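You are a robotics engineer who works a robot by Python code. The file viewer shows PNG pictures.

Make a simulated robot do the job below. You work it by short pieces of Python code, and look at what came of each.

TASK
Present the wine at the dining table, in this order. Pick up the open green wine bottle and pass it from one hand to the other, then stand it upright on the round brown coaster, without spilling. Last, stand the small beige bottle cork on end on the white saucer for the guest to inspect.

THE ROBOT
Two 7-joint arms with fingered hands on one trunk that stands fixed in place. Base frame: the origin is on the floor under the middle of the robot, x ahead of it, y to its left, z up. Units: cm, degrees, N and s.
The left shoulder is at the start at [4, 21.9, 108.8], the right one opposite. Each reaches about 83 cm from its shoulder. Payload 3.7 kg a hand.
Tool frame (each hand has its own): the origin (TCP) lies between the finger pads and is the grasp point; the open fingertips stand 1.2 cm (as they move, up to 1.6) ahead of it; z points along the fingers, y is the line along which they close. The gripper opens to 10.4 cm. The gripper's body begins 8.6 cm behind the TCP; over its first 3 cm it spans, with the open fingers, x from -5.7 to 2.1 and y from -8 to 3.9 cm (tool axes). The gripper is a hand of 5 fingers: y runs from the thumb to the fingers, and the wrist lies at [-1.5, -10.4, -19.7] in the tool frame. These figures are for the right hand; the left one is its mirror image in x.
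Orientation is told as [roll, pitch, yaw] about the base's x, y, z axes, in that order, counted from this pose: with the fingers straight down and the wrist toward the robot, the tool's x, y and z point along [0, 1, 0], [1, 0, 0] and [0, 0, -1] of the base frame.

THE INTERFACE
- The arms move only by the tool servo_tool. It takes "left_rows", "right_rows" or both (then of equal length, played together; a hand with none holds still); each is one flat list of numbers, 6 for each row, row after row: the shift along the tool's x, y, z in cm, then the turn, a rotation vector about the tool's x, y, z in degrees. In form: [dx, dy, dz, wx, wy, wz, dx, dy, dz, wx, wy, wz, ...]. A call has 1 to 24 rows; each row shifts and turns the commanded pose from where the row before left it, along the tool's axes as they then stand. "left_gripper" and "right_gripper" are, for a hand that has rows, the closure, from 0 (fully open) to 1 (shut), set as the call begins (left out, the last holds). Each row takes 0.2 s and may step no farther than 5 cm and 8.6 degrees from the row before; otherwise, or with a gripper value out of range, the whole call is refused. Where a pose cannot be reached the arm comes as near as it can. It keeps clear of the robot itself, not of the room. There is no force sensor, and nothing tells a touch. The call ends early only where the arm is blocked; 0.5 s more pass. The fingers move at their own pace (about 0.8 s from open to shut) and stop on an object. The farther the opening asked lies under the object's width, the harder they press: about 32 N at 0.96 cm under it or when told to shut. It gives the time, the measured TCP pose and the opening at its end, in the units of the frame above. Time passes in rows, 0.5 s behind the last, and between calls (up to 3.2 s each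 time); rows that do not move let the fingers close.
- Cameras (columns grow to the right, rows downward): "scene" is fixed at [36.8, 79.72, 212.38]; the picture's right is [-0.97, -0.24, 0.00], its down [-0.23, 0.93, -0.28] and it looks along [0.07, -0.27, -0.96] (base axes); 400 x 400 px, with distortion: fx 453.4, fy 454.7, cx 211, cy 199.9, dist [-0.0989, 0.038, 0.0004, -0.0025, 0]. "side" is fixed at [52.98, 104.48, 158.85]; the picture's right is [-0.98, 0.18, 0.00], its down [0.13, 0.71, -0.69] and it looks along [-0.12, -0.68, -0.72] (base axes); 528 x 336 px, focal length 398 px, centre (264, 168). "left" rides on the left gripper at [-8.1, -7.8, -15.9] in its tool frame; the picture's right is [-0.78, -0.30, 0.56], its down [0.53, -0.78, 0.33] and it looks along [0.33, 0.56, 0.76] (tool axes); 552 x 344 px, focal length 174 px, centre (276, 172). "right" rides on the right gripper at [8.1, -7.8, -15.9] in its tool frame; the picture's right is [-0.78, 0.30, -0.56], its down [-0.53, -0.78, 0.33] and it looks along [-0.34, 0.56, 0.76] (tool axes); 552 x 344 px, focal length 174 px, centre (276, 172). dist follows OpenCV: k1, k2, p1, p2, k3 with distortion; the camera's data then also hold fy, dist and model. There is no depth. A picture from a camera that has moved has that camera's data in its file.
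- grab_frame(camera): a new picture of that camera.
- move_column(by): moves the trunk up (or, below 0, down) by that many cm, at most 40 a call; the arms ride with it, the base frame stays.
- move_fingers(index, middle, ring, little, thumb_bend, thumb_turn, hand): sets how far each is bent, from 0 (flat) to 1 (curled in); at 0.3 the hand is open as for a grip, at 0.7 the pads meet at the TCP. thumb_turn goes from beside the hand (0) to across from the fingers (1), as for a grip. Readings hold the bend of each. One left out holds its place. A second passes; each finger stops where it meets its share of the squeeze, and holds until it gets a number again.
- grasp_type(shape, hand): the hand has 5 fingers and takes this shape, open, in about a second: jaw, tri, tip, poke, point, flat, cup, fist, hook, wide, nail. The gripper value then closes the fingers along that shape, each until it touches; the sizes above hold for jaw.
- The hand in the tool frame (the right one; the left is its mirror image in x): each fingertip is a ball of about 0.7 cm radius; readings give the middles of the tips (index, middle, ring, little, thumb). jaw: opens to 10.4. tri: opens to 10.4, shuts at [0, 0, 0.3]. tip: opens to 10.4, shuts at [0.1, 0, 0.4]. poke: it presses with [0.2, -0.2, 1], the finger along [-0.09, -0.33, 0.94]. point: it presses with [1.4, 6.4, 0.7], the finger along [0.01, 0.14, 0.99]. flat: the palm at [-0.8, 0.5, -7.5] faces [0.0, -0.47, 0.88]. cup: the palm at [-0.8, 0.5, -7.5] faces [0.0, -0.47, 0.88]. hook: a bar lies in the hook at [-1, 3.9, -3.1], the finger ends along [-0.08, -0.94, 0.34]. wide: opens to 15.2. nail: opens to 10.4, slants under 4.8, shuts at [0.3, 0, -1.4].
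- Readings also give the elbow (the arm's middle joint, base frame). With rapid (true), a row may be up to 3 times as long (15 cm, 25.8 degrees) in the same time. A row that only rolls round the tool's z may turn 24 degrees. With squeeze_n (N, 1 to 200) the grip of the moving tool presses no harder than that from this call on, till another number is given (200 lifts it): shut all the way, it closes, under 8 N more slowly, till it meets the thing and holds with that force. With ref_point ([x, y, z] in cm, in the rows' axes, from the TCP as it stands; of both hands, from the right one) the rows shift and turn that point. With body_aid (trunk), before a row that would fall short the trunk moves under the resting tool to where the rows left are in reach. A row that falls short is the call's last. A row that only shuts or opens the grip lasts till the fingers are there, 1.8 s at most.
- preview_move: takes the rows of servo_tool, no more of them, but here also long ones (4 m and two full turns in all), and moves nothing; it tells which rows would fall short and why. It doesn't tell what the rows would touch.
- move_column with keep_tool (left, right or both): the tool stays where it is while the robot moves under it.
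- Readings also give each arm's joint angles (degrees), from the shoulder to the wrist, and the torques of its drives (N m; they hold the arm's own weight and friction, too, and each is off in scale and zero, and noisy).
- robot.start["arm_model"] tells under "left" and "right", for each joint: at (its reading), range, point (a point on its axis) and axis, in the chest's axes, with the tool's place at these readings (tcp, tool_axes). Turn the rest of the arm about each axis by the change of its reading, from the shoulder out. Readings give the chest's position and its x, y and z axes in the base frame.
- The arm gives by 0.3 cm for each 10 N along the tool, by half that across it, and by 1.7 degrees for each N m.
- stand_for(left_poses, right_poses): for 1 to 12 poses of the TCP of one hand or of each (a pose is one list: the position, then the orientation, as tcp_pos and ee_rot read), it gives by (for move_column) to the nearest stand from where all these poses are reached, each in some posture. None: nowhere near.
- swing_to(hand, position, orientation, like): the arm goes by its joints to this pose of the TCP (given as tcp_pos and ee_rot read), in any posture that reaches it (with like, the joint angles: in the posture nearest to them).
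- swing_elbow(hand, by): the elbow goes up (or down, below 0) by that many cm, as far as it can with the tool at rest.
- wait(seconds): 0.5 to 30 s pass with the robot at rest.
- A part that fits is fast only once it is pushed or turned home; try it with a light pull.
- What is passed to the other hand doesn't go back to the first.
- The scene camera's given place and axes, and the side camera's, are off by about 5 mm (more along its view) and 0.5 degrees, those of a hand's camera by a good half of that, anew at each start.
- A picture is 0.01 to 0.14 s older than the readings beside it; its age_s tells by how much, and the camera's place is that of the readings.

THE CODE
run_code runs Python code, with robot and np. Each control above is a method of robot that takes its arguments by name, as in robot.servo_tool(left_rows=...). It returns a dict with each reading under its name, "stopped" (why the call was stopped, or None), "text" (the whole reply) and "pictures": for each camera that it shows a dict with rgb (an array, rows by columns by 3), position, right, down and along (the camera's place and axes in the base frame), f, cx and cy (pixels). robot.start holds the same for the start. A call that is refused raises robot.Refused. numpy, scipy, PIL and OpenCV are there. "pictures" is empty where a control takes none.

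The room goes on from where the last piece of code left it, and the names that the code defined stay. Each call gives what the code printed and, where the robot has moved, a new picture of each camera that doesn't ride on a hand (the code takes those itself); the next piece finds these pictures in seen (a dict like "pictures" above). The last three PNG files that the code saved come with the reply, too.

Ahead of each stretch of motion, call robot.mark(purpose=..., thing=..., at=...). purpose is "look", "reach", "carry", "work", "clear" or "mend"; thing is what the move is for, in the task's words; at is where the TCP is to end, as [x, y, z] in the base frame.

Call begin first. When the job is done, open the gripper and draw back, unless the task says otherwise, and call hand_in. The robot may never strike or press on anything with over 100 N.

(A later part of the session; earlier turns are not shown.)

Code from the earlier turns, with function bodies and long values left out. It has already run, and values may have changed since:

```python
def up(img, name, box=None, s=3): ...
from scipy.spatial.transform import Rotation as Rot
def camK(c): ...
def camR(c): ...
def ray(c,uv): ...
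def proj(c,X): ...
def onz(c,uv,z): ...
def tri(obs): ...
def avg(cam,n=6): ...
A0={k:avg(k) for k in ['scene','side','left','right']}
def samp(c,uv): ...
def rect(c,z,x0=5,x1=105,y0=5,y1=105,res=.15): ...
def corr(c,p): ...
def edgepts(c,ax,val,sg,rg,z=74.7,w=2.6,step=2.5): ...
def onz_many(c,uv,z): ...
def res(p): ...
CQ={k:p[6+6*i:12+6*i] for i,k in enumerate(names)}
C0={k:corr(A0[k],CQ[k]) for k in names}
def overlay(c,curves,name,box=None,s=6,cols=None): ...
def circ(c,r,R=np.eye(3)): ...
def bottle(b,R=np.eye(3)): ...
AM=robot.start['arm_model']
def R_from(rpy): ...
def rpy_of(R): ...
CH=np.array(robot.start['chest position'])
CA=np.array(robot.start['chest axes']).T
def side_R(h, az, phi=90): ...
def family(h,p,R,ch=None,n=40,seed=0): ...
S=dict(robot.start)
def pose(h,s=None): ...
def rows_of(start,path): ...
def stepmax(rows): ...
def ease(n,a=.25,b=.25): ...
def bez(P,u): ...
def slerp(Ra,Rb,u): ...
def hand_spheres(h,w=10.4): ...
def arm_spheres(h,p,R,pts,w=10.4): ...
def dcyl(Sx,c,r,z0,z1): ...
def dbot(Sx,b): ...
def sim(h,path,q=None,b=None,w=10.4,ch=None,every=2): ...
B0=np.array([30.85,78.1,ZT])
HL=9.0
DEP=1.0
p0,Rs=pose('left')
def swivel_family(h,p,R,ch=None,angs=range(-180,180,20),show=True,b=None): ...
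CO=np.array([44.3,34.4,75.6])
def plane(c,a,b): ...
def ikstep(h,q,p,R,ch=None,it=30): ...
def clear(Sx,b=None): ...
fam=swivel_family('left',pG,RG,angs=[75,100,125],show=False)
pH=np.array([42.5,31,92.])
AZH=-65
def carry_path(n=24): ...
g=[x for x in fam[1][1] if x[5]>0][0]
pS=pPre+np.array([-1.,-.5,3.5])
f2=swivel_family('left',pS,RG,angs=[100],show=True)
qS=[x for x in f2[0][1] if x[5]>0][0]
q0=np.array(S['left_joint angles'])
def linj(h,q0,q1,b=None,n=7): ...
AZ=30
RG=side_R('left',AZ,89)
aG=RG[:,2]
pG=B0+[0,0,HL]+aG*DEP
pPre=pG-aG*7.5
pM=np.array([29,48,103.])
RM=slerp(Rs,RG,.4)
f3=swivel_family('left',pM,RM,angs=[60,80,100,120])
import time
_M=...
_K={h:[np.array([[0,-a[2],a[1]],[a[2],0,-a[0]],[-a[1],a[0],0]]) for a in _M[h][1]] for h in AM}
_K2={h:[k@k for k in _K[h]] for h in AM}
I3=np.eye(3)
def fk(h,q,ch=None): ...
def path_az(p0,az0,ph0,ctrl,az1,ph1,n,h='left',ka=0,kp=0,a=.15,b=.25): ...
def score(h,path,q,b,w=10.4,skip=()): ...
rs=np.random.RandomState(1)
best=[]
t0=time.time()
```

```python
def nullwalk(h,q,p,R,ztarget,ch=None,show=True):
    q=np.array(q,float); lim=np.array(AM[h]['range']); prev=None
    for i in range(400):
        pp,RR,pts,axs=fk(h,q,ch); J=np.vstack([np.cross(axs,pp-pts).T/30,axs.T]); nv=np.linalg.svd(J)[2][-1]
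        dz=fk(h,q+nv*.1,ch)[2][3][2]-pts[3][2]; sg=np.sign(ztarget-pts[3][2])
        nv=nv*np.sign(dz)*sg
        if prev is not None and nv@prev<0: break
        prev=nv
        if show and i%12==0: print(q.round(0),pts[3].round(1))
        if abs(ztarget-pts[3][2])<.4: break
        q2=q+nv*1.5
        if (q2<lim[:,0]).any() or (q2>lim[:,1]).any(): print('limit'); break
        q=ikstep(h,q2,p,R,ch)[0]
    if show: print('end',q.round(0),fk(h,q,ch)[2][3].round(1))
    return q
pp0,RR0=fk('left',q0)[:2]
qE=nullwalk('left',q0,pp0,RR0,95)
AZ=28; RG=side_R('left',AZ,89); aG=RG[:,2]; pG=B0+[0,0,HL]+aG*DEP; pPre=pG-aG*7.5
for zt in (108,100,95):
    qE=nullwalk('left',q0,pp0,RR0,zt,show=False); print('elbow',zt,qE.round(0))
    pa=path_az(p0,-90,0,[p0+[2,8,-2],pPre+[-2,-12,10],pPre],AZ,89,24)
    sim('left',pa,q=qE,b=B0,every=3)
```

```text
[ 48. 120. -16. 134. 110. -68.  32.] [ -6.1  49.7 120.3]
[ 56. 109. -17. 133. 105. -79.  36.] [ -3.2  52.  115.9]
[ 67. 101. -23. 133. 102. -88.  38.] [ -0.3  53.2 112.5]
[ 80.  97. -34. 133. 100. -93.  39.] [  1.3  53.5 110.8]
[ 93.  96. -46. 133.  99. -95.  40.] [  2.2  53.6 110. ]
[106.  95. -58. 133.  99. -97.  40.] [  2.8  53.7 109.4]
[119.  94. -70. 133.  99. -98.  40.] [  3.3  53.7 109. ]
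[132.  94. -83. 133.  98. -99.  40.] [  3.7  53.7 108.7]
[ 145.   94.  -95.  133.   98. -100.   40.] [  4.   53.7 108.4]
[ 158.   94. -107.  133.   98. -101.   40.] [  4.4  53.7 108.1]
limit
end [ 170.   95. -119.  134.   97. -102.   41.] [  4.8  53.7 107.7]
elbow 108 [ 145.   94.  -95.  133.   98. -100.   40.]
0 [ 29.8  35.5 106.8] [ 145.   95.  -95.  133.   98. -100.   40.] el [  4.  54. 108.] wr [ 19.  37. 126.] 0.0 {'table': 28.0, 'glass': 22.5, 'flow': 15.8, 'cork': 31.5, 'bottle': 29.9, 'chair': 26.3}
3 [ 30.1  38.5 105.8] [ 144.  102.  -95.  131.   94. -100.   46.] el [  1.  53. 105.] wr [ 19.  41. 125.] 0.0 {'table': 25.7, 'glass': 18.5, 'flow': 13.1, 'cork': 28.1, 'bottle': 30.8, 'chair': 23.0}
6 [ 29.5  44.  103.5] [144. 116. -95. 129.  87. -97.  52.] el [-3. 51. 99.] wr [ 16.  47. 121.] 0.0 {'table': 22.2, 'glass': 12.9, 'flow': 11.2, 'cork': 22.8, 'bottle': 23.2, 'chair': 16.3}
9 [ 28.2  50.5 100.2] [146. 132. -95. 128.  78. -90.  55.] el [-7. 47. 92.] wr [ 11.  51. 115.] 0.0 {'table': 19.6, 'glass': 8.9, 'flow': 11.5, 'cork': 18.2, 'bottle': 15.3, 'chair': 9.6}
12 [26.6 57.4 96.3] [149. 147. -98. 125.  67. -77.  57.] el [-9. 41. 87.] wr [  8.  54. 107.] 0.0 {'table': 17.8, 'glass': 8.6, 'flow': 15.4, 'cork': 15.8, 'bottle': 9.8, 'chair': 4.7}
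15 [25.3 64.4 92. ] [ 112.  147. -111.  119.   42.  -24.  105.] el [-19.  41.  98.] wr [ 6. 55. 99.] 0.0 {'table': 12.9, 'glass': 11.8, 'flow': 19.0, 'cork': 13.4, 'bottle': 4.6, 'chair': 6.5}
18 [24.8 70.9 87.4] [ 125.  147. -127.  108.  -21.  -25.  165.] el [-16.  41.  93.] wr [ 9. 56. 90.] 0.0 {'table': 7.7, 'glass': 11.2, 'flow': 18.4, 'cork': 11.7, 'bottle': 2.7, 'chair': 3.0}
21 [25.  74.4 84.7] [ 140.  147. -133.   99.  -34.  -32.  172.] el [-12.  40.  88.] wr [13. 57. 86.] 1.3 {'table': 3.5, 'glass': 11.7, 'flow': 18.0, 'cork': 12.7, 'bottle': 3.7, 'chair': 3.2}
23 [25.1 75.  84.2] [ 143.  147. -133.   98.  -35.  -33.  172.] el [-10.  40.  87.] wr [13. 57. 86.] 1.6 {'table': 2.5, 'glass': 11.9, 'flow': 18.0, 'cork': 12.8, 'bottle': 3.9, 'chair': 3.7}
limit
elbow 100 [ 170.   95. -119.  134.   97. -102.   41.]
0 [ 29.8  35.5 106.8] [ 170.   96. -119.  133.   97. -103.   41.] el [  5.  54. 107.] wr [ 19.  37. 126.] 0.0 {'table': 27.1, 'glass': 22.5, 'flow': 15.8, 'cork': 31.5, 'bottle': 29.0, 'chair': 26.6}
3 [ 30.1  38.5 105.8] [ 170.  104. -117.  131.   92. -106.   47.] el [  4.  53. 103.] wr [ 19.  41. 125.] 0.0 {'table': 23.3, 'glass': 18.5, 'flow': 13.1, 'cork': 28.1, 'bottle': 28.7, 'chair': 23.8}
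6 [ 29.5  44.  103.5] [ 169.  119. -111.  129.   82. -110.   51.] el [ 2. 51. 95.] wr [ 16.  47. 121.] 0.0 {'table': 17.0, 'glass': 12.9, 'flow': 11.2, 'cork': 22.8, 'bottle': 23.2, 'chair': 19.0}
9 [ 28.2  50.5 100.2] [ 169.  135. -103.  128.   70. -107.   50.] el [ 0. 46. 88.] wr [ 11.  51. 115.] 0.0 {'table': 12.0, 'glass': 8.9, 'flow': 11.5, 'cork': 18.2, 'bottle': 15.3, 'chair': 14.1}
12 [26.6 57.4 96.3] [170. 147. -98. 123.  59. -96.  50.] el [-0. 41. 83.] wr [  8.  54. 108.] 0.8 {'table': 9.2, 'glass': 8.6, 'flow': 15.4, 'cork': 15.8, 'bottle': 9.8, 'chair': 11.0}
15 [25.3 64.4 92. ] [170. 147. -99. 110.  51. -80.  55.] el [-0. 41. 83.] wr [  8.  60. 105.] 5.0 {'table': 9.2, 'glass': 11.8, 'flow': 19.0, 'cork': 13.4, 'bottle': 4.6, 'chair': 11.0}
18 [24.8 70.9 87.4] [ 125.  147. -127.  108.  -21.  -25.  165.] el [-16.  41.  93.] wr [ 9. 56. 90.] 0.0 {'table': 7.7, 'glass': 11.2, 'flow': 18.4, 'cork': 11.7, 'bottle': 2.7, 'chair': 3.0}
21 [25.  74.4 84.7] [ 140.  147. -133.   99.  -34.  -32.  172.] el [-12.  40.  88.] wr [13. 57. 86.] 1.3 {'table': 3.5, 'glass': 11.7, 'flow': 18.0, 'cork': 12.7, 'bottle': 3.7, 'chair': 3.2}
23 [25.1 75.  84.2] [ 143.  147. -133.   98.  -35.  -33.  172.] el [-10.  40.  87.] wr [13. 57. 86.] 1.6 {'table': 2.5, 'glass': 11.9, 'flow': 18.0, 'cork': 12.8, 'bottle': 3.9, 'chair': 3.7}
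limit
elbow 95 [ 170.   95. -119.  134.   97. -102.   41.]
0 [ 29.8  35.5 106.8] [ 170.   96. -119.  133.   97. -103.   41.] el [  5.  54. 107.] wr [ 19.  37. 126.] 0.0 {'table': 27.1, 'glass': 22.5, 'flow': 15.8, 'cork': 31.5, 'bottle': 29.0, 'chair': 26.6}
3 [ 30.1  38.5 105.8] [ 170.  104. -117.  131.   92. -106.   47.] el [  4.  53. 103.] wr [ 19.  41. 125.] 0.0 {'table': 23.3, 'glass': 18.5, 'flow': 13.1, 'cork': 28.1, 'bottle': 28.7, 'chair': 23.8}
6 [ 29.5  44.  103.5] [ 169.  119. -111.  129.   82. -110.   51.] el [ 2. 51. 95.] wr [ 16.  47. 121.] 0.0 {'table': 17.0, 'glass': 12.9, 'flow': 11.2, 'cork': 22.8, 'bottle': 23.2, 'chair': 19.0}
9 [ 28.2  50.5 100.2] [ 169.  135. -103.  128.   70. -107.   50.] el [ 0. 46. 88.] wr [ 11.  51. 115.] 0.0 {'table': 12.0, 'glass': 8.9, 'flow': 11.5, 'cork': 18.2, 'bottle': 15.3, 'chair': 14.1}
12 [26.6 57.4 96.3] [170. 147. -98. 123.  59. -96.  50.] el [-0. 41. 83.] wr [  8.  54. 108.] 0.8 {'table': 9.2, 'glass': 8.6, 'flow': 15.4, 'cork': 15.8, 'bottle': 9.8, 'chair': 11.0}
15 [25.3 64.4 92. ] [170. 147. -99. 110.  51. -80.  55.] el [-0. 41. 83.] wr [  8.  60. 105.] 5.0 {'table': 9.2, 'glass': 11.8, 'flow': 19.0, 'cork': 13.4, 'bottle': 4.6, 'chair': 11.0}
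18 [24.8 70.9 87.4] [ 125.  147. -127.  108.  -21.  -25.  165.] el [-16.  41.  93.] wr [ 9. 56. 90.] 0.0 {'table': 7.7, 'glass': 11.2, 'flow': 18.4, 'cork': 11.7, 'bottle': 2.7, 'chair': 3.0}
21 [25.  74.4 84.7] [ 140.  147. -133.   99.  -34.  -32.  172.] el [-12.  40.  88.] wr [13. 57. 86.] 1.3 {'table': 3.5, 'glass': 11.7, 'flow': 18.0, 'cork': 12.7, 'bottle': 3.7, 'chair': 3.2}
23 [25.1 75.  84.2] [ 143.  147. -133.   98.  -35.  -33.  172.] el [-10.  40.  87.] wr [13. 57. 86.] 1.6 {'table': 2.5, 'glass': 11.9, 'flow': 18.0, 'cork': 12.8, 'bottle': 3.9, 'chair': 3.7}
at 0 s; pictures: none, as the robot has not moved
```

```python
def all_branches(h,q):
    lim=np.array(AM[h]['range']); out=[]
    for sb in (0,1):
        for wb in (0,1):
            x=np.array(q,float)
            if sb: x[0]+=180;x[1]=180-x[1];x[2]+=180
            if wb: x[4]+=180;x[5]=-x[5];x[6]+=180
            x=(x+180)%360-180
            if (x>lim[:,0]).all() and (x<lim[:,1]).all(): out.append(x)
    return out
def self_motion(h,p,R,q,ch=None,step=.12):
    # whole self-motion loop, limits ignored
    out=[];prev=None;q=np.array(q,float)
    for i in range(260):
        for k in range(30):
            pp,RR,pts,axs=fk(h,q,ch); J=np.vstack([np.cross(axs,pp-pts).T/30,axs.T])
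            e=np.r_[(p-pp)/30,Rot.from_matrix(R@RR.T).as_rotvec()]
            if np.linalg.norm(e)<1e-3: break
            d=J.T@np.linalg.solve(J@J.T+1e-4*np.eye(6),e); q=q+np.degrees(d*min(1,.3/np.abs(d).max()))
        nv=np.linalg.svd(J)[2][-1]
        if prev is not None and nv@prev<0: nv=-nv
        prev=nv; out+=all_branches(h,q); q=q+np.degrees(nv*step)
        if i>20 and np.linalg.norm(pts[3]-e0)<1.5 and np.abs((q-qs+180)%360-180).max()<12: break
        if i==0: e0=pts[3].copy(); qs=q.copy()
    return out
def evalswing(h,q0,q1,b):
    pa=fk(h,q0)[0];pb=fk(h,q1)[0]; d=(pb-pa)/np.linalg.norm(pb-pa); dev=0;cl={};L=0;rot=0;pl=None
    for u in np.linspace(0,1,13):
        p,R,pts,_=fk(h,q0+(q1-q0)*u); v=p-pa; dev=max(dev,np.linalg.norm(v-d*np.clip(v@d,0,np.linalg.norm(pb-pa))))
        if pl is not None: L+=np.linalg.norm(p-pl[0]); rot+=np.degrees(Rot.from_matrix(pl[1].T@R).magnitude())
        pl=(p,R)
        for k,v in clear(arm_spheres(h,p,R,pts),b).items(): cl[k]=min(cl.get(k,99),v)
    return round(dev,1),round(L),round(rot),cl,pts[3].round(0)
res_=[]
for pT,az,ph in [((23,68,92),10,80),((25,62,96),-10,65),((28,55,99),-30,55),((30,50,100),-50,50),((27,60,97),-40,80),((30,50,100),-60,80),((23,72,89),25,85)]:
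    pT=np.array(pT,float); RT=side_R('left',az,ph)
    for q1 in self_motion('left',pT,RT,[-40,50,32,100,124,32,31])[::2]:
        dev,L,rot,cl,el=evalswing('left',q0,q1,B0); lim=np.array(AM['left']['range']); mj=min((q1-lim[:,0]).min(),(lim[:,1]-q1).min())
        if min(cl['glass'],cl['flow'],cl['chair'])>5 and cl['bottle']>3 and mj>10: res_.append((dev,L,rot,pT.tolist(),az,ph,q1.round(0),el,min(cl['glass'],cl['flow']),cl['bottle'],cl['chair']))
res_.sort(key=lambda x:(x[3],x[0]))
last=None;cnt=0
for r in res_:
    cnt=cnt+1 if last==(r[3],r[4]) else 0; last=(r[3],r[4])
    if cnt<7: print(*r)
```

```text
10 [27.0, 60.0, 97.0] -40 80 [ -7.  32.  86.  96.  90. -88.  31.] [ 1. 40. 83.] 5.8 6.2 11.7
14.7 53 110 [27.0, 60.0, 97.0] -40 80 [ -3.  32.  87.  96.  87. -92.  31.] [ 3. 40. 83.] 6.9 6.2 13.1
15.4 54 110 [27.0, 60.0, 97.0] -40 80 [  2.  32.  88.  96.  84. -96.  31.] [ 5. 40. 83.] 7.2 6.2 14.7
16.1 55 111 [27.0, 60.0, 97.0] -40 80 [   6.   32.   90.   96.   80. -100.   30.] [ 7. 40. 83.] 7.2 6.2 16.3
16.9 56 112 [27.0, 60.0, 97.0] -40 80 [  10.   32.   91.   96.   77. -104.   30.] [ 9. 40. 83.] 7.2 6.2 17.8
18.4 50 118 [27.0, 60.0, 97.0] -40 80 [  86.  132. -108.   96.   14.   40.  150.] [-16.  47. 109.] 7.2 4.7 16.4
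19.8 52 123 [27.0, 60.0, 97.0] -40 80 [  92.  133. -108.   96.    4.   39.  158.] [-16.  46. 107.] 7.2 4.6 14.4
10.3 43 102 [28.0, 55.0, 99.0] -30 55 [-15.  35.  82. 123.  71. -91.  51.] [-2. 42. 85.] 5.7 10.9 9.9
10.4 43 102 [28.0, 55.0, 99.0] -30 55 [-20.  36.  82. 123.  73. -87.  52.] [-4. 42. 85.] 5.2 10.9 8.5
10.4 43 102 [28.0, 55.0, 99.0] -30 55 [-10.  35.  82. 123.  69. -95.  49.] [-0. 42. 84.] 6.2 10.9 11.3
10.6 43 103 [28.0, 55.0, 99.0] -30 55 [ -6.  34.  82. 123.  66. -99.  48.] [ 2. 41. 84.] 6.8 10.9 12.9
11.0 43 103 [28.0, 55.0, 99.0] -30 55 [  -1.   33.   82.  123.   64. -103.   46.] [ 4. 41. 83.] 7.6 10.9 14.4
51.6 144 278 [28.0, 55.0, 99.0] -30 55 [ 126.   26.   94.  123.  -64. -103.  -71.] [ 27.  38. 125.] 7.8 9.9 25.3
53.1 149 287 [28.0, 55.0, 99.0] -30 55 [130.  27.  95. 123. -66. -99. -73.] [ 25.  38. 126.] 7.8 9.8 24.5
1.2 17 64 [30.0, 50.0, 100.0] -50 50 [ 78. 134. -81. 119. 131. -33.  24.] [-16.  46. 113.] 6.8 15.3 19.6
1.3 17 65 [30.0, 50.0, 100.0] -50 50 [ 74. 134. -80. 119. 135. -31.  20.] [-16.  46. 115.] 6.8 15.3 20.8
1.3 17 64 [30.0, 50.0, 100.0] -50 50 [ 82. 134. -82. 119. 126. -35.  27.] [-16.  46. 112.] 6.8 15.3 18.3
1.5 17 63 [30.0, 50.0, 100.0] -50 50 [ 86. 133. -83. 119. 123. -38.  30.] [-16.  46. 110.] 6.8 15.3 17.0
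1.8 17 63 [30.0, 50.0, 100.0] -50 50 [ 90. 133. -84. 119. 119. -41.  32.] [-16.  47. 109.] 6.8 15.3 15.7
1.9 18 68 [30.0, 50.0, 100.0] -50 50 [ 64. 136. -78. 119. 151. -26.   7.] [-15.  45. 118.] 6.8 15.3 24.4
2.1 17 63 [30.0, 50.0, 100.0] -50 50 [ 95. 133. -86. 119. 116. -44.  35.] [-16.  47. 107.] 6.8 15.3 14.4
3.4 18 85 [30.0, 50.0, 100.0] -60 80 [ 116.  133. -107.  103.  148.  -52.    8.] [-14.  47.  99.] 5.2 13.9 8.3
3.9 19 65 [30.0, 50.0, 100.0] -50 50 [114. 132. -91. 119. 104. -57.  41.] [-14.  47. 101.] 6.8 15.3 9.2
3.9 19 85 [30.0, 50.0, 100.0] -60 80 [ 120.  134. -108.  103.  144.  -54.   12.] [-13.  46.  98.] 5.2 13.9 7.5
4.4 20 65 [30.0, 50.0, 100.0] -50 50 [119. 132. -92. 119. 102. -60.  42.] [-13.  47.  99.] 6.8 15.3 8.3
4.6 20 86 [30.0, 50.0, 100.0] -60 80 [ 124.  134. -108.  103.  140.  -56.   15.] [-13.  46.  96.] 5.2 13.9 6.9
4.9 20 66 [30.0, 50.0, 100.0] -50 50 [124. 132. -94. 119. 100. -64.  43.] [-12.  47.  97.] 6.8 15.3 7.8
5.2 21 86 [30.0, 50.0, 100.0] -60 80 [ 128.  135. -108.  103.  136.  -58.   18.] [-12.  46.  95.] 5.2 13.9 6.4
5.4 21 67 [30.0, 50.0, 100.0] -50 50 [129. 133. -95. 119.  97. -68.  43.] [-11.  47.  96.] 6.8 15.3 7.6
5.8 22 87 [30.0, 50.0, 100.0] -60 80 [ 133.  136. -108.  103.  132.  -61.   20.] [-12.  45.  94.] 5.2 13.9 6.2
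6.0 22 67 [30.0, 50.0, 100.0] -50 50 [135. 133. -97. 119.  95. -72.  44.] [-10.  46.  94.] 6.8 15.3 7.7
6.6 23 68 [30.0, 50.0, 100.0] -50 50 [140. 134. -98. 119.  93. -75.  44.] [-9. 46. 93.] 6.8 15.3 7.8
7.2 24 69 [30.0, 50.0, 100.0] -50 50 [145. 134. -99. 119.  91. -79.  44.] [-8. 46. 92.] 6.8 15.1 7.9
7.8 26 70 [30.0, 50.0, 100.0] -50 50 [ 150.  135. -100.  119.   89.  -83.   44.] [-6. 46. 90.] 6.8 14.9 7.9
8.4 27 72 [30.0, 50.0, 100.0] -50 50 [ 155.  135. -102.  119.   87.  -87.   44.] [-5. 46. 89.] 6.8 14.8 8.0
8.6 33 82 [30.0, 50.0, 100.0] -50 50 [-10.  42.  76. 119.  81. -99.  43.] [ 1. 45. 87.] 6.8 15.3 13.7
8.6 33 82 [30.0, 50.0, 100.0] -50 50 [  -5.   41.   75.  119.   79. -103.   42.] [ 3. 44. 86.] 6.8 15.3 14.9
10.4 38 100 [30.0, 50.0, 100.0] -60 80 [-20.  37.  73. 103. 111. -81.  33.] [-4. 42. 86.] 5.2 13.9 9.0
10.4 38 99 [30.0, 50.0, 100.0] -60 80 [-16.  36.  74. 103. 108. -84.  35.] [-2. 42. 85.] 5.2 13.9 10.0
10.4 38 99 [30.0, 50.0, 100.0] -60 80 [-11.  35.  74. 103. 105. -88.  36.] [-0. 42. 84.] 5.2 13.9 11.2
10.4 38 98 [30.0, 50.0, 100.0] -60 80 [ -7.  34.  75. 103. 102. -92.  37.] [ 1. 41. 83.] 5.2 13.9 12.4
10.5 38 98 [30.0, 50.0, 100.0] -60 80 [ -3.  33.  76. 103.  99. -96.  37.] [ 3. 41. 83.] 5.2 13.9 13.7
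10.6 37 88 [30.0, 50.0, 100.0] -50 50 [-45.  47.  83. 119.  95. -72.  44.] [-10.  46.  94.] 5.9 15.3 7.7
10.6 38 101 [30.0, 50.0, 100.0] -60 80 [-25.  38.  73. 103. 114. -77.  32.] [-5. 43. 87.] 5.2 13.9 8.2
10.7 38 103 [30.0, 50.0, 100.0] -60 80 [-29.  39.  72. 103. 117. -73.  30.] [-7. 43. 88.] 5.2 13.9 7.4
10.7 38 98 [30.0, 50.0, 100.0] -60 80 [   2.   32.   77.  103.   96. -100.   38.] [ 5. 40. 83.] 5.2 13.9 15.1
10.9 39 104 [30.0, 50.0, 100.0] -60 80 [-34.  40.  72. 103. 121. -70.  28.] [-8. 44. 89.] 5.2 13.9 6.9
11.0 38 90 [30.0, 50.0, 100.0] -50 50 [-51.  47.  85. 119.  97. -68.  43.] [-11.  47.  96.] 6.0 15.3 7.6
11.0 39 98 [30.0, 50.0, 100.0] -60 80 [   6.   31.   78.  103.   93. -105.   38.] [ 7. 40. 83.] 5.2 13.9 16.6
11.2 39 105 [30.0, 50.0, 100.0] -60 80 [-38.  41.  72. 103. 124. -67.  26.] [-9. 44. 90.] 5.2 13.9 6.4
11.4 39 107 [30.0, 50.0, 100.0] -60 80 [-42.  42.  72. 103. 128. -64.  23.] [-10.  45.  92.] 5.2 13.9 6.2
11.4 39 107 [30.0, 50.0, 100.0] -60 80 [-43.  43.  72. 103. 128. -63.  23.] [-11.  45.  92.] 5.2 13.9 6.1
11.5 39 92 [30.0, 50.0, 100.0] -50 50 [-56.  48.  86. 119. 100. -64.  43.] [-12.  47.  97.] 6.1 15.3 7.8
11.7 40 109 [30.0, 50.0, 100.0] -60 80 [-47.  44.  72. 103. 132. -61.  20.] [-12.  45.  94.] 5.2 13.9 6.2
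12.0 40 111 [30.0, 50.0, 100.0] -60 80 [-52.  45.  72. 103. 136. -58.  18.] [-12.  46.  95.] 5.2 13.9 6.4
12.2 41 113 [30.0, 50.0, 100.0] -60 80 [-56.  46.  72. 103. 140. -56.  15.] [-13.  46.  96.] 5.2 13.9 6.9
18.3 43 123 [30.0, 50.0, 100.0] -60 80 [  82.  127. -100.  103.    7.   47.  157.] [-13.  48. 111.] 5.2 13.8 18.3
25.0 58 307 [30.0, 50.0, 100.0] -50 50 [  73.  135.  -80.  119.  -43.   30. -161.] [-16.  46. 115.] 6.7 15.3 21.3
25.7 76 284 [30.0, 50.0, 100.0] -60 80 [ -32.  135.  -72.  103.  -94. -103.  -73.] [ 16.  46. 126.] 5.2 3.5 28.5
25.9 76 283 [30.0, 50.0, 100.0] -60 80 [-27. 134. -72. 103. -97. -99. -72.] [ 14.  46. 127.] 5.2 3.9 28.5
26.1 75 283 [30.0, 50.0, 100.0] -60 80 [-22. 132. -73. 103. -99. -95. -72.] [ 12.  47. 127.] 5.1 4.4 28.5
29.4 78 282 [30.0, 50.0, 100.0] -60 80 [  23.  126.  -83.  103. -124.  -67.  -60.] [ -3.  49. 124.] 5.1 12.5 28.5
29.9 78 282 [30.0, 50.0, 100.0] -60 80 [  28.  126.  -84.  103. -128.  -64.  -58.] [ -4.  49. 124.] 5.2 13.5 28.5
30.4 79 282 [30.0, 50.0, 100.0] -60 80 [  33.  125.  -86.  103. -131.  -62.  -56.] [ -5.  49. 123.] 5.2 13.8 28.5
30.9 80 283 [30.0, 50.0, 100.0] -60 80 [  38.  125.  -87.  103. -134.  -59.  -54.] [ -6.  49. 122.] 5.2 13.9 28.5
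53.5 150 295 [30.0, 50.0, 100.0] -50 50 [ 131.   21.   96.  119.  -79. -102.  -80.] [ 26.  35. 127.] 6.8 9.4 26.5
55.1 156 304 [30.0, 50.0, 100.0] -50 50 [135.  22.  97. 119. -82. -98. -81.] [ 24.  36. 129.] 6.8 9.5 24.8
56.6 161 314 [30.0, 50.0, 100.0] -50 50 [139.  22.  98. 119. -84. -93. -81.] [ 23.  36. 130.] 6.8 9.5 22.3
58.0 167 324 [30.0, 50.0, 100.0] -50 50 [144.  23.  99. 119. -86. -89. -82.] [ 21.  36. 131.] 6.8 9.5 19.8
59.4 172 334 [30.0, 50.0, 100.0] -50 50 [148.  24. 100. 119. -89. -84. -82.] [ 19.  37. 133.] 6.8 9.5 17.4
60.7 177 344 [30.0, 50.0, 100.0] -50 50 [153.  25. 101. 119. -91. -80. -82.] [ 17.  37. 133.] 6.8 9.5 15.0
61.3 182 336 [30.0, 50.0, 100.0] -60 80 [ 148.   45.  108.  103.  -94. -103.  -73.] [ 16.  46. 126.] 5.2 9.2 10.8
61.9 183 354 [30.0, 50.0, 100.0] -50 50 [157.  25. 102. 119. -93. -75. -82.] [ 15.  37. 134.] 6.8 9.6 12.8
62.6 187 344 [30.0, 50.0, 100.0] -60 80 [153.  46. 108. 103. -97. -99. -72.] [ 14.  46. 127.] 5.2 9.4 9.4
63.7 191 352 [30.0, 50.0, 100.0] -60 80 [158.  48. 107. 103. -99. -95. -72.] [ 12.  47. 127.] 5.2 9.6 8.3
at 0 s; pictures: none, as the robot has not moved
```

```python
def mk(x,n=24):
    az=x[0]; R_=side_R('left',az,89); a_=R_[:,2]; pre=B0+[0,0,HL]-a_*x[9]+[0,0,x[10]]
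    pa=path_az(p0,-90,0,[p0+x[1:4],pre+x[4:7],pre],az,89,n,ka=x[7],kp=x[8],a=.1,b=.15)
    g=B0+[0,0,HL]+a_*DEP
    return pa,[(pre+(g-pre)*u,R_) for u in (.33,.66,1)]
def ev(x):
    pa,pb=mk(x); cl,mj,dq,q,el=score('left',pa,q0,B0); cl2,mj2,dq2,q2,el2=score('left',pb,q,B0)
    sm=stepmax(rows_of((p0,Rs),pa)); mj=min(mj,mj2)
    sc=min(cl['glass']/7,cl['flow']/7,cl['cork']/4,cl['bottle']/2.5,cl['chair']/15,mj/15,cl['table']/2)-max(0,sm[1]-8.5)*.3-max(0,dq-16)*.02
    return sc,cl,round(mj),round(dq),q.round(0),el.round(0),q2.round(0),sm
x=np.array([25,2.4,3.6,2.4,-.8,-16.9,14.5,-.3,0,7,1.]); bs=ev(x); sg=np.array([3,2,3,3,1.5,3,3,.12,.15,.4,.5]); t0=time.time();k=0
while time.time()-t0<55:
    y=x+sg*rs.randn(11)*(rs.rand(11)<.5); y[0]=np.clip(y[0],5,35); y[9]=np.clip(y[9],6,8); y[10]=np.clip(y[10],0,4); y[7:9]=np.clip(y[7:9],-1,1); e=ev(y);k+=1
    if e[0]>bs[0]: x,bs=y,e
print(k,x.round(2),bs)
pa,pb=mk(x); sim('left',pa+pb,q=q0,b=B0)
print(robot.preview_move(left_rows=rows_of((p0,Rs),pa))['text'])
```

```text
301 [ 25.     7.1   12.92  -8.97   1.55 -16.14  14.95  -0.3   -0.2    7.03   0.74] (0.7142857142857143, {'table': 3.2, 'glass': 5.0, 'flow': 7.2, 'cork': 12.4, 'bottle': 1.9, 'chair': 20.4}, 11, 13, array([  75.,  105., -135.,   96.,  144.,   71.,   65.]), array([ -3.,  53., 109.]), array([  77.,   93., -136.,   82.,  152.,   66.,   66.]), (np.float64(2.7), np.float64(8.25)))
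0 [ 30.   35.7 106.6] [ 49. 120. -19. 133. 110. -68.  32.] el [ -6.  50. 120.] wr [ 20.  37. 126.] 0.0 {'table': 28.6, 'glass': 22.1, 'flow': 15.4, 'cork': 31.2, 'bottle': 35.9, 'chair': 28.2}
2 [ 31.2  38.6 104.7] [ 53. 121. -30. 130. 107. -63.  33.] el [ -7.  50. 119.] wr [ 20.  41. 124.] 0.0 {'table': 28.3, 'glass': 17.9, 'flow': 11.8, 'cork': 27.6, 'bottle': 31.8, 'chair': 27.4}
4 [ 32.   42.2 102.9] [ 57. 123. -42. 126. 107. -56.  34.] el [ -9.  49. 119.] wr [ 20.  45. 122.] 0.0 {'table': 26.3, 'glass': 13.3, 'flow': 8.7, 'cork': 23.9, 'bottle': 26.7, 'chair': 26.5}
6 [ 32.1  45.7 101.3] [ 60. 126. -53. 123. 108. -49.  36.] el [-10.  49. 118.] wr [ 19.  49. 119.] 0.0 {'table': 24.4, 'glass': 9.4, 'flow': 7.6, 'cork': 20.7, 'bottle': 21.8, 'chair': 25.6}
8 [31.6 49.2 99.9] [ 64. 129. -63. 120. 110. -41.  38.] el [-12.  48. 118.] wr [ 17.  52. 116.] 0.0 {'table': 22.6, 'glass': 6.6, 'flow': 7.4, 'cork': 18.3, 'bottle': 16.9, 'chair': 24.5}
10 [30.8 52.8 98.6] [ 67. 132. -73. 119. 111. -32.  41.] el [-14.  47. 117.] wr [ 14.  55. 113.] 0.0 {'table': 21.0, 'glass': 5.2, 'flow': 8.7, 'cork': 16.5, 'bottle': 12.5, 'chair': 23.3}
12 [29.6 56.4 97.1] [ 69. 135. -83. 118. 110. -21.  47.] el [-16.  46. 116.] wr [ 11.  56. 110.] 0.0 {'table': 19.2, 'glass': 5.4, 'flow': 11.3, 'cork': 15.5, 'bottle': 8.9, 'chair': 22.4}
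14 [28.3 60.1 95.4] [ 66. 136. -92. 117. 108.  -3.  56.] el [-16.  45. 117.] wr [  9.  57. 106.] 0.0 {'table': 17.1, 'glass': 7.5, 'flow': 14.0, 'cork': 15.6, 'bottle': 6.6, 'chair': 23.5}
16 [26.9 64.  93.3] [  57.  133. -100.  116.  119.   21.   56.] el [-13.  46. 119.] wr [  7.  57. 101.] 0.0 {'table': 14.4, 'glass': 11.0, 'flow': 17.5, 'cork': 14.2, 'bottle': 4.2, 'chair': 23.8}
18 [25.7 68.1 90.7] [  61.  126. -111.  112.  129.   39.   55.] el [-11.  49. 116.] wr [ 7. 57. 95.] 0.0 {'table': 11.2, 'glass': 10.8, 'flow': 18.4, 'cork': 12.7, 'bottle': 1.9, 'chair': 21.5}
20 [24.9 72.3 87.4] [  69.  116. -124.  105.  136.   58.   58.] el [ -8.  51. 112.] wr [ 9. 57. 88.] 0.0 {'table': 7.5, 'glass': 11.5, 'flow': 18.5, 'cork': 12.6, 'bottle': 2.7, 'chair': 20.4}
22 [24.5 74.8 85.2] [  74.  107. -134.   97.  143.   70.   63.] el [ -4.  53. 109.] wr [11. 57. 84.] 0.0 {'table': 3.8, 'glass': 12.5, 'flow': 18.8, 'cork': 13.5, 'bottle': 4.1, 'chair': 21.6}
24 [26.9 76.2 84.6] [  76.  101. -135.   92.  147.   70.   64.] el [ -1.  53. 108.] wr [13. 58. 83.] 0.0 {'table': 2.9, 'glass': 11.4, 'flow': 16.9, 'cork': 13.3, 'bottle': 2.6, 'chair': 23.4}
26 [31.8 78.5 84. ] [  77.   93. -136.   82.  152.   66.   66.] el [  4.  54. 107.] wr [18. 61. 83.] 0.0 {'table': 2.3, 'glass': 10.0, 'flow': 13.6, 'cork': 9.3, 'bottle': 1.4, 'chair': 25.9}
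every row is in reach
left fingertips at the last pose, as now bent (base frame): [[22.3, 80.4, 85.7], [22.3, 80.5, 84.0], [21.9, 80.4, 82.3], [20.3, 79.3, 80.9], [27.2, 69.7, 85.1]]
at 0 s; pictures: scene, side
```

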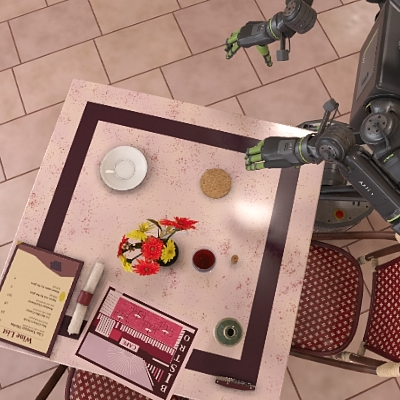

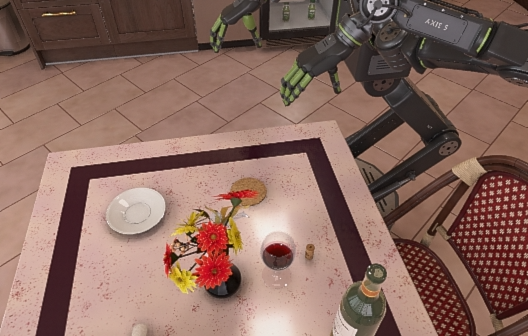

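```python
def vert_h(c,uv,xy):
    o,v=ray(c,uv); t=((np.array(xy)-o[:2])@v[:2])/(v[:2]@v[:2]); return o+t*v
print('glass far rim',vert_h(C0['side'],(240+307/8,200+252/8),(41.85-.7,60.4-2.9)))
x2=x.copy(); x2[4]=-1.5; x2[1]=6.5; x2[9]=7.6; x2[3]=-6; print(ev(x2))
AZ=25; RG=side_R('left',AZ,89); aG=RG[:,2]; pG=B0+[0,0,HL]+aG*DEP
pa,pb=mk(x2); qg=ev(x2)[6]
pH=np.array([42.5,31,92.]); AZH=-55
def carry_path(n=24):
    out=[]
    for u in ease(n,.25,.25):
        p=bez([pG,pG+[0,0,18],[29,64,102],[29,42,100],pH],u)
        v=np.clip((u-.04)/.86,0,1); v=v*(2-v)*.5+.5*v*v*(3-2*v)
        out.append((p,side_R('left',AZ+(AZH-AZ)*v,89)))
    return out
cp=carry_path(); print(stepmax(rows_of((pG,RG),cp)))
qh=sim('left',cp,q=qg,w=7.3,every=2)
print(robot.preview_move(left_rows=rows_of((p0,Rs),pa[1::2]+pb[-1:]+cp[3::2]))['text'])
pr0,Rr0=pose('right'); AZR=80
RR=side_R('right',AZR,89); bH=pH-side_R('left',AZH,89)[:,2]*DEP-[0,0,HL]
pRg=bH+[0,0,17]+RR[:,2]*DEP; pRpre=pRg-RR[:,2]*10
pr=path_az(pr0,90,0,[pr0+[-2,3,0],pRpre-RR[:,2]*4,pRpre],AZR,89,16,h='right')
qr=sim('right',pr+[(pRg,RR),(CO+[0,0,17]+RR[:,2]*DEP,RR)],b=bH)
print(robot.preview_move(right_rows=rows_of((pr0,Rr0),pr+[(pRg,RR),(CO+[0,0,17]+RR[:,2]*DEP,RR)]))['text'])
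```

```text
glass far rim [41.19 57.49 88.53]
(np.float64(0.002429652618847437), {'table': 3.3, 'glass': 6.9, 'flow': 8.3, 'cork': 12.9, 'bottle': 3.2, 'chair': 18.0}, 0, 13, array([  88.,  111., -142.,   97.,  140.,   68.,   59.]), array([ -6.,  52., 107.]), array([  90.,   94., -147.,   82.,  152.,   66.,   64.]), (np.float64(2.71), np.float64(8.25)))
(np.float64(3.88), np.float64(6.86))
0 [31.8 78.5 84.4] [  90.   95. -146.   82.  151.   65.   63.] el [  3.  54. 107.] wr [18. 61. 83.] 0.0 {'table': 2.7, 'glass': 11.5, 'flow': 14.8, 'cork': 9.4, 'chair': 25.0}
2 [31.7 78.4 86.9] [  92.  101. -139.   87.  149.   61.   55.] el [ -1.  53. 107.] wr [18. 61. 86.] 0.0 {'table': 5.2, 'glass': 11.4, 'flow': 14.8, 'cork': 10.3, 'chair': 22.7}
4 [31.6 77.4 91.1] [  91.  111. -127.   92.  139.   48.   51.] el [ -6.  52. 107.] wr [16. 62. 90.] 0.0 {'table': 9.4, 'glass': 10.8, 'flow': 14.7, 'cork': 14.4, 'chair': 19.5}
6 [31.2 74.5 95.4] [  90.  120. -117.   96.  124.   32.   57.] el [-11.  50. 108.] wr [12. 62. 94.] 0.0 {'table': 13.7, 'glass': 9.5, 'flow': 14.6, 'cork': 18.8, 'chair': 17.2}
8 [30.8 70.  98.2] [  91.  127. -112.   99.   90.   20.   86.] el [-14.  48. 108.] wr [10. 63. 97.] 0.0 {'table': 16.5, 'glass': 9.2, 'flow': 14.7, 'cork': 19.6, 'chair': 15.5}
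10 [30.6 64.2 99.5] [  76.  127. -107.  102.   68.   31.  111.] el [-13.  48. 113.] wr [ 8. 62. 98.] 0.0 {'table': 18.0, 'glass': 8.3, 'flow': 13.1, 'cork': 18.6, 'chair': 19.7}
12 [30.9 57.5 99.7] [  68.  127. -104.  106.   59.   39.  119.] el [-13.  48. 115.] wr [ 9. 60. 99.] 0.0 {'table': 18.2, 'glass': 5.1, 'flow': 10.9, 'cork': 15.8, 'chair': 21.6}
14 [32.  50.4 99. ] [  66.  126. -104.  113.   54.   41.  118.] el [-12.  49. 115.] wr [11. 57. 98.] 0.0 {'table': 17.3, 'glass': 4.9, 'flow': 8.7, 'cork': 14.3, 'chair': 22.2}
16 [34.  43.3 97.5] [  69.  121. -107.  119.   55.   38.  111.] el [-10.  50. 113.] wr [14. 52. 96.] 0.0 {'table': 15.8, 'glass': 7.5, 'flow': 8.7, 'cork': 13.1, 'chair': 21.8}
18 [37.3 36.9 95.3] [  79.  113. -115.  125.   67.   31.   94.] el [ -7.  52. 110.] wr [17. 47. 94.] 0.0 {'table': 13.5, 'glass': 11.5, 'flow': 9.9, 'cork': 14.0, 'chair': 20.8}
20 [40.4 33.  93.3] [  86.  104. -125.  126.   85.   32.   73.] el [ -2.  53. 108.] wr [20. 43. 92.] 0.0 {'table': 11.6, 'glass': 13.9, 'flow': 11.3, 'cork': 15.2, 'chair': 22.4}
22 [42.2 31.2 92.2] [  87.   97. -127.  124.   94.   36.   65.] el [  1.  54. 108.] wr [22. 41. 91.] 0.0 {'table': 10.4, 'glass': 15.0, 'flow': 12.1, 'cork': 15.6, 'chair': 24.6}
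23 [42.5 31.  92. ] [  87.   96. -128.  124.   95.   36.   64.] el [  2.  54. 108.] wr [23. 41. 91.] 0.0 {'table': 10.3, 'glass': 15.1, 'flow': 12.2, 'cork': 15.5, 'chair': 24.9}
every row is in reach
left fingertips at the last pose, as now bent (base frame): [[47.5, 34.0, 92.8], [47.6, 34.0, 91.1], [47.4, 34.4, 89.4], [46.1, 35.8, 88.0], [37.8, 27.3, 92.2]]
0 [ 42.1   5.4 102.4] [ 108.   10.  -83.  106. -107.   98.  -86.] el [ 34. -26. 119.] wr [ 32.   3. 122.] 0.0 {'table': 26.3, 'glass': 48.2, 'flow': 40.0, 'cork': 54.3, 'bottle': 16.9, 'chair': 63.3}
2 [ 41.5   7.  102.3] [ 105.   14.  -80.  111. -110.   92.  -77.] el [ 34. -27. 117.] wr [ 31.   1. 121.] 0.0 {'table': 25.8, 'glass': 49.2, 'flow': 41.9, 'cork': 52.7, 'bottle': 18.8, 'chair': 62.1}
4 [ 40.8   9.6 101.9] [ 100.   16.  -79.  117. -118.   86.  -66.] el [ 35. -29. 114.] wr [ 30.   0. 119.] 0.0 {'table': 24.8, 'glass': 46.7, 'flow': 39.5, 'cork': 49.9, 'bottle': 17.8, 'chair': 60.2}
6 [ 40.4  12.8 101.5] [  93.   16.  -79.  121. -130.   80.  -55.] el [ 35. -29. 111.] wr [ 29.  -0. 116.] 0.0 {'table': 23.7, 'glass': 43.5, 'flow': 36.5, 'cork': 46.7, 'bottle': 14.8, 'chair': 58.3}
8 [ 40.1  16.1 101. ] [  85.   14.  -81.  123. -147.   75.  -43.] el [ 35. -28. 106.] wr [ 28.   0. 111.] 0.0 {'table': 22.7, 'glass': 40.0, 'flow': 33.4, 'cork': 43.4, 'bottle': 11.7, 'chair': 56.6}
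10 [ 40.1  19.2 100.5] [ 103.    9. -105.  121. -164.   63.   -3.] el [ 35. -25. 115.] wr [ 27.   2. 107.] 0.1 {'table': 21.3, 'glass': 36.7, 'flow': 30.5, 'cork': 40.3, 'bottle': 8.9, 'chair': 55.3}
12 [ 40.2  21.8 100.2] [ 139.  -23. -130.  118. -164.   67.   61.] el [ 24.  -8. 129.] wr [ 24.   6. 104.] 1.5 {'table': 20.4, 'glass': 34.1, 'flow': 28.2, 'cork': 37.9, 'bottle': 6.8, 'chair': 52.7}
14 [ 40.3  22.8 100.2] [ 134.  -23. -128.  116. -164.   73.   61.] el [ 26.  -8. 127.] wr [ 24.   7. 103.] 1.9 {'table': 19.0, 'glass': 32.9, 'flow': 27.3, 'cork': 36.9, 'bottle': 6.0, 'chair': 50.8}
16 [ 42.1  32.8 100. ] [ 118.  -23. -119.   95. -164.   63.   38.] el [ 30.  -8. 121.] wr [ 27.  15. 104.] 2.1 {'table': 18.3, 'glass': 23.1, 'flow': 17.2, 'cork': 29.1, 'bottle': 1.4, 'chair': 47.0}
17 [44.5 35.4 92.6] [ 103.  -23. -117.   84. -164.   57.   25.] el [ 32.  -8. 114.] wr [ 30.  18. 100.] 3.9 {'table': 10.9, 'glass': 19.1, 'flow': 14.6, 'cork': 22.8, 'bottle': -1.0, 'chair': 43.9}
right hand would fall short: row 12, 13, 14, 15, 16, 17, 18 (row 12: joint 5 at its end (1 is at the shoulder); short by 1.6 cm and 8.0 degrees; another posture of the arm reaches the last pose; with body_aid the robot looks for a place from which the rows are in reach)
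right fingertips at the last pose, as now bent (base frame): [[50.3, 34.5, 93.2], [50.4, 34.5, 91.5], [50.3, 34.1, 89.8], [49.8, 32.2, 88.3], [38.7, 36.4, 92.6]]
at 0 s; pictures: scene, side
```

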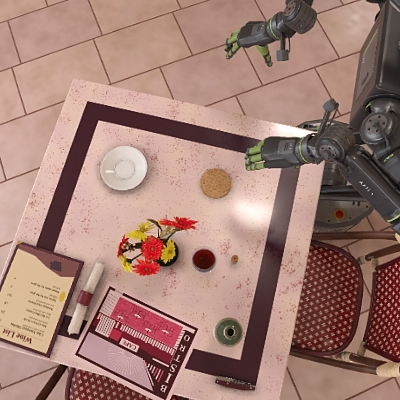

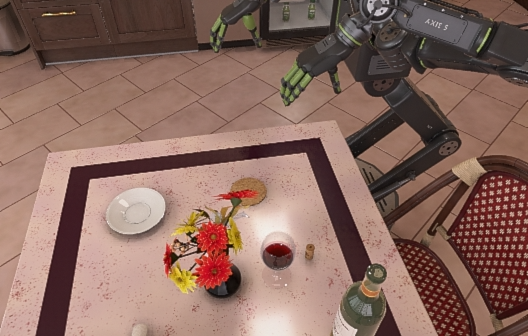

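```python
def ev(x):
    pa,pb=mk(x); cl,mj,dq,q,el=score('left',pa,q0,B0); cl2,mj2,dq2,q2,el2=score('left',pb,q,B0)
    sm=stepmax(rows_of((p0,Rs),pa)); mj=min(mj,mj2)
    sc=min(cl['glass']/5,cl['flow']/7,cl['cork']/4,cl['bottle']/3,cl['chair']/15,mj/11,cl['table']/2)-max(0,sm[1]-8.5)*.3-max(0,dq-16)*.02
    return sc,cl,round(mj),round(dq),q.round(0),el.round(0),q2.round(0),sm
bs=ev(x); t0=time.time()
while time.time()-t0<40:
    y=x+.6*sg*rs.randn(11)*(rs.rand(11)<.5); y[0]=np.clip(y[0],15,30); y[9]=np.clip(y[9],6,8); y[10]=np.clip(y[10],0,3); y[7:9]=np.clip(y[7:9],-1,1); e=ev(y)
    if e[0]>bs[0]: x,bs=y,e
print(x.round(2),bs)
qr0=np.array(S['right_joint angles'])
for AZR in (105,115,125):
  for bump in (0,25,40):
    RR=side_R('right',AZR,89); pRg=bH+[0,0,17]+RR[:,2]*DEP; pRpre=pRg-RR[:,2]*10
    pr=[(bez([pr0,pr0+[3,4,0],pRpre-RR[:,2]*4,pRpre],u),side_R('right',90+(AZR-90)*u+bump*4*u*(1-u),89*u)) for u in ease(20)]
    full=pr+[(pRg,RR),(CO+[0,0,17]+RR[:,2]*DEP,RR)]
    cl,mj,dq,q,el=score('right',full,qr0,None)
    print(AZR,bump,round(mj),round(dq),q.round(0),el.round(0),robot.preview_move(right_rows=rows_of((pr0,Rr0),full))['text'].split('\n')[0][:130])
```

```text
[ 24.53   7.39  15.93  -6.52  -0.12 -17.21  11.    -0.28  -0.31   7.48   0.82] (np.float64(0.9247484701213218), {'table': 3.3, 'glass': 5.3, 'flow': 7.2, 'cork': 12.1, 'bottle': 2.8, 'chair': 20.1}, 10, 15, array([  75.,  106., -135.,   96.,  143.,   71.,   65.]), array([ -4.,  53., 109.]), array([  78.,   93., -136.,   82.,  152.,   66.,   66.]), (np.float64(2.53), np.float64(8.37)))
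105 0 7 18 [  50.  -12.  -71.   68. -156.    8.  -71.] [ 28. -14.  90.] every row is in reach
105 25 10 18 [  47.  -13.  -67.   68. -140.   10.  -92.] [ 27. -13.  89.] every row is in reach
105 40 10 19 [  47.  -13.  -67.   68. -141.    9.  -91.] [ 27. -13.  89.] every row is in reach
115 0 11 35 [  77.  -12. -107.   61. -104.  -18.  -82.] [ 34. -13. 101.] every row is in reach
115 25 10 45 [  50.  -13.  -64.   62.  -79.   17. -151.] [ 28. -13.  90.] every row is in reach
115 40 9 33 [  76.  -11. -105.   63. -102.  -16.  -85.] [ 34. -14. 101.] every row is in reach
125 0 0 27 [  49.  -22.  -47.   46.  -74.   39. -172.] [27. -9. 91.] right hand would fall short: row 22 (row 22: the arm would meet the robot's body; short by 0.4 cm and 0.0 degrees; another posture
125 25 0 26 [  49.  -22.  -47.   46.  -74.   39. -172.] [27. -9. 91.] right hand would fall short: row 22 (row 22: the arm would meet the robot's body; short by 0.4 cm and 0.0 degrees; another posture
125 40 0 27 [  48.  -23.  -45.   46.  -78.   41. -172.] [26. -8. 91.] right hand would fall short: row 13, 22 (row 13: joint 7 at its end (1 is at the shoulder); short by 1.2 cm and 4.0 degrees; anoth
at 0 s; pictures: scene, side
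```

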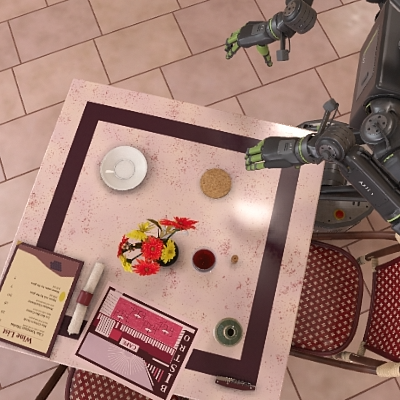

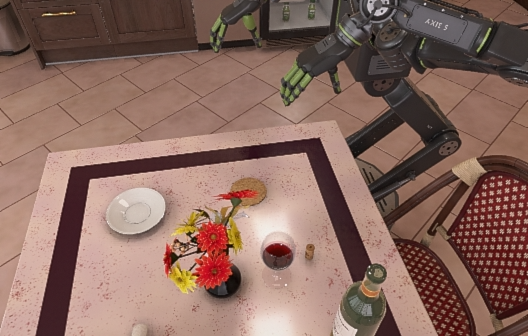

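```python
def go(**kw):
    global S
    r=robot.servo_tool(**kw); S=r; print(r['text']); return r
def hcam(h,n=1):
    c=avg(h,n); 
    # carry the start correction along in the camera's own axes
    Ra=camR(A0[h]); Rb=camR(c); q=CQ[h]
    return corr(c,np.r_[Rb.T@Ra@q[:3],Rb.T@Ra@q[3:]])
def fcam(k,n=3): return corr(avg(k,n),CQ[k])
AZ=x[0]; RG=side_R('left',AZ,89); aG=RG[:,2]; pG=B0+[0,0,HL]+aG*DEP
pa,pb=mk(x); rows=rows_of((p0,Rs),pa)
pv=robot.preview_move(left_rows=rows)['text']; print(pv)
if pv.startswith('every'):
    robot.mark(purpose='reach',thing='open green wine bottle',at=[float(v) for v in pG])
    go(left_rows=rows,left_gripper=0)
    cl=hcam('left',3); overlay(cl,bottle(B0),'l.png',s=2.5)
    print(pa[-1][0],rpy_of(pa[-1][1]))
```

```text
every row is in reach
left fingertips at the last pose, as now bent (base frame): [[22.0, 80.3, 85.8], [22.0, 80.4, 84.1], [21.6, 80.3, 82.4], [19.9, 79.2, 80.9], [26.7, 69.6, 85.2]]
t: 6.0
left_tcp_pos: [24.06, 74.94, 85.08]
left_ee_rot: [-88.7, -0.1, 114.5]
left_width: 10.39
left_shape: jaw
left_bend: [0.3, 0.3, 0.3, 0.3, 0.3, 0.97]
left_fingertips: [[-0.57, 5.91, 0.33], [1.11, 5.91, 0.44], [2.8, 6.0, 0.1], [4.27, 5.66, -1.89], [-0.01, -5.83, 0.13]]
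left_joint angles: [69.2, 105.8, -130.9, 97.6, 144.0, 72.1, 65.3]
left_joint torques: [-0.47, 6.29, 4.84, -1.14, -0.51, 1.26, -0.06]
left_elbow: [-3.1, 53.1, 109.81]
right_tcp_pos: [42.26, 5.08, 102.32]
right_ee_rot: [-0.1, 0.1, -0.1]
right_width: 10.37
right_shape: jaw
right_bend: [0.3, 0.3, 0.3, 0.3, 0.3, 0.97]
right_fingertips: [[0.63, 5.79, 0.29], [-1.12, 5.91, 0.42], [-2.77, 5.85, 0.03], [-4.31, 5.72, -1.97], [-0.01, -5.91, 0.18]]
right_joint angles: [108.8, 10.6, -82.9, 106.1, -106.2, 98.3, -86.7]
right_joint torques: [13.44, 1.85, 6.18, -1.36, -0.89, -0.02, -0.07]
right_elbow: [33.83, -25.8, 119.27]
left joints allow a turn about the tool's z of: [360.0, -190.0]
trunk travel left (down, up): [-32.5, 14.6]
chest position: [0.0, 0.23, 108.61]
chest axes: [[1.0, 0.0, -0.0002], [0.0, 1.0, -0.0026], [0.0002, 0.0026, 1.0]]
[24.05 75.   85.  ] [-89.     0.   114.53]
at 6 s; pictures: scene, side, l.png
```

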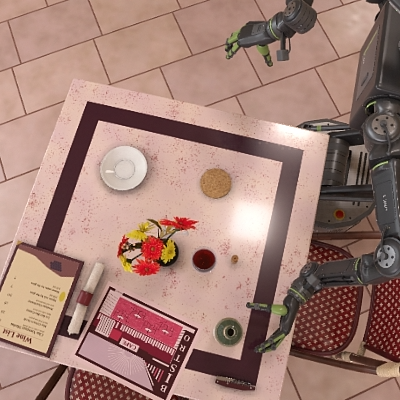

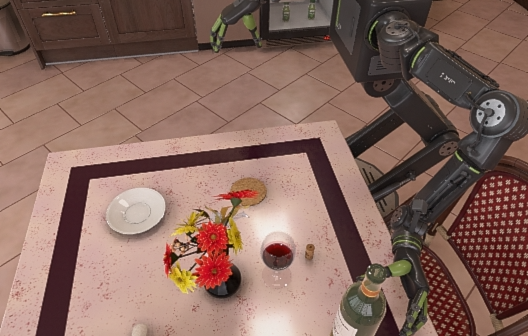

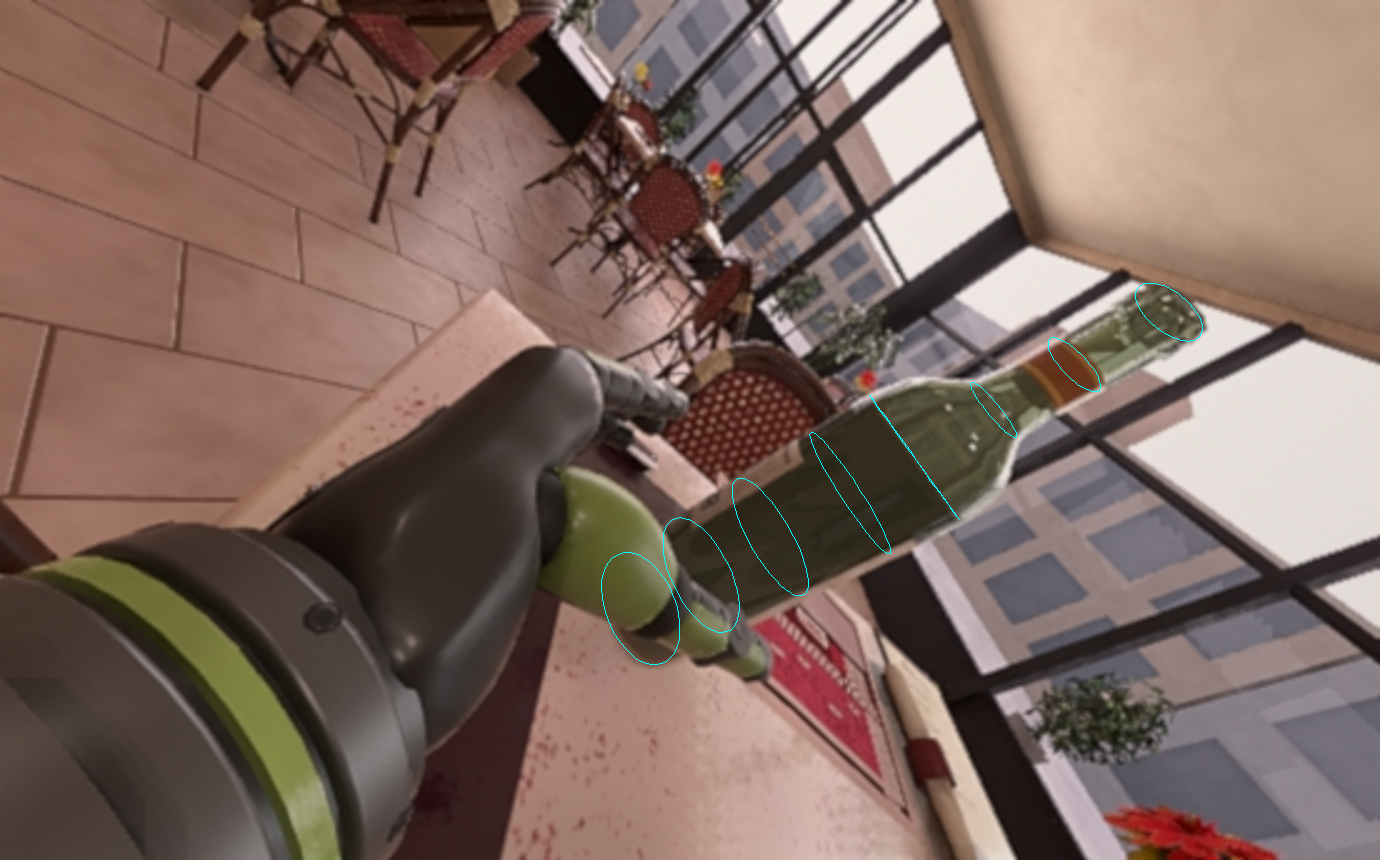

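```python
overlay(cl,bottle(B0)+[circ(B0+[0,0,20],3.6)],'l.png',box=(240,100,500,290),s=5)
cs=fcam('scene'); p,R=pose('left')
tips=[p+R@np.array(t) for t in S['left_fingertips']]
grid=[np.array([p+R@[0,y,z] for z in (-12,2)]) for y in (-6,-4,0,4,6)]+[np.array([p+R@[0,y,z] for y in (-7,7)]) for z in (-8,-6,-4,-2,0)]
overlay(cs,tips+[circ(p-R[:,2]*1,3.65)]+grid,'scene.png',box=(205,240,345,370),s=8,cols=[(255,0,0)]*5+[(255,255,0)]+[(0,255,255)]*10)
```

```text
at 6 s; pictures: l.png, scene.png
```

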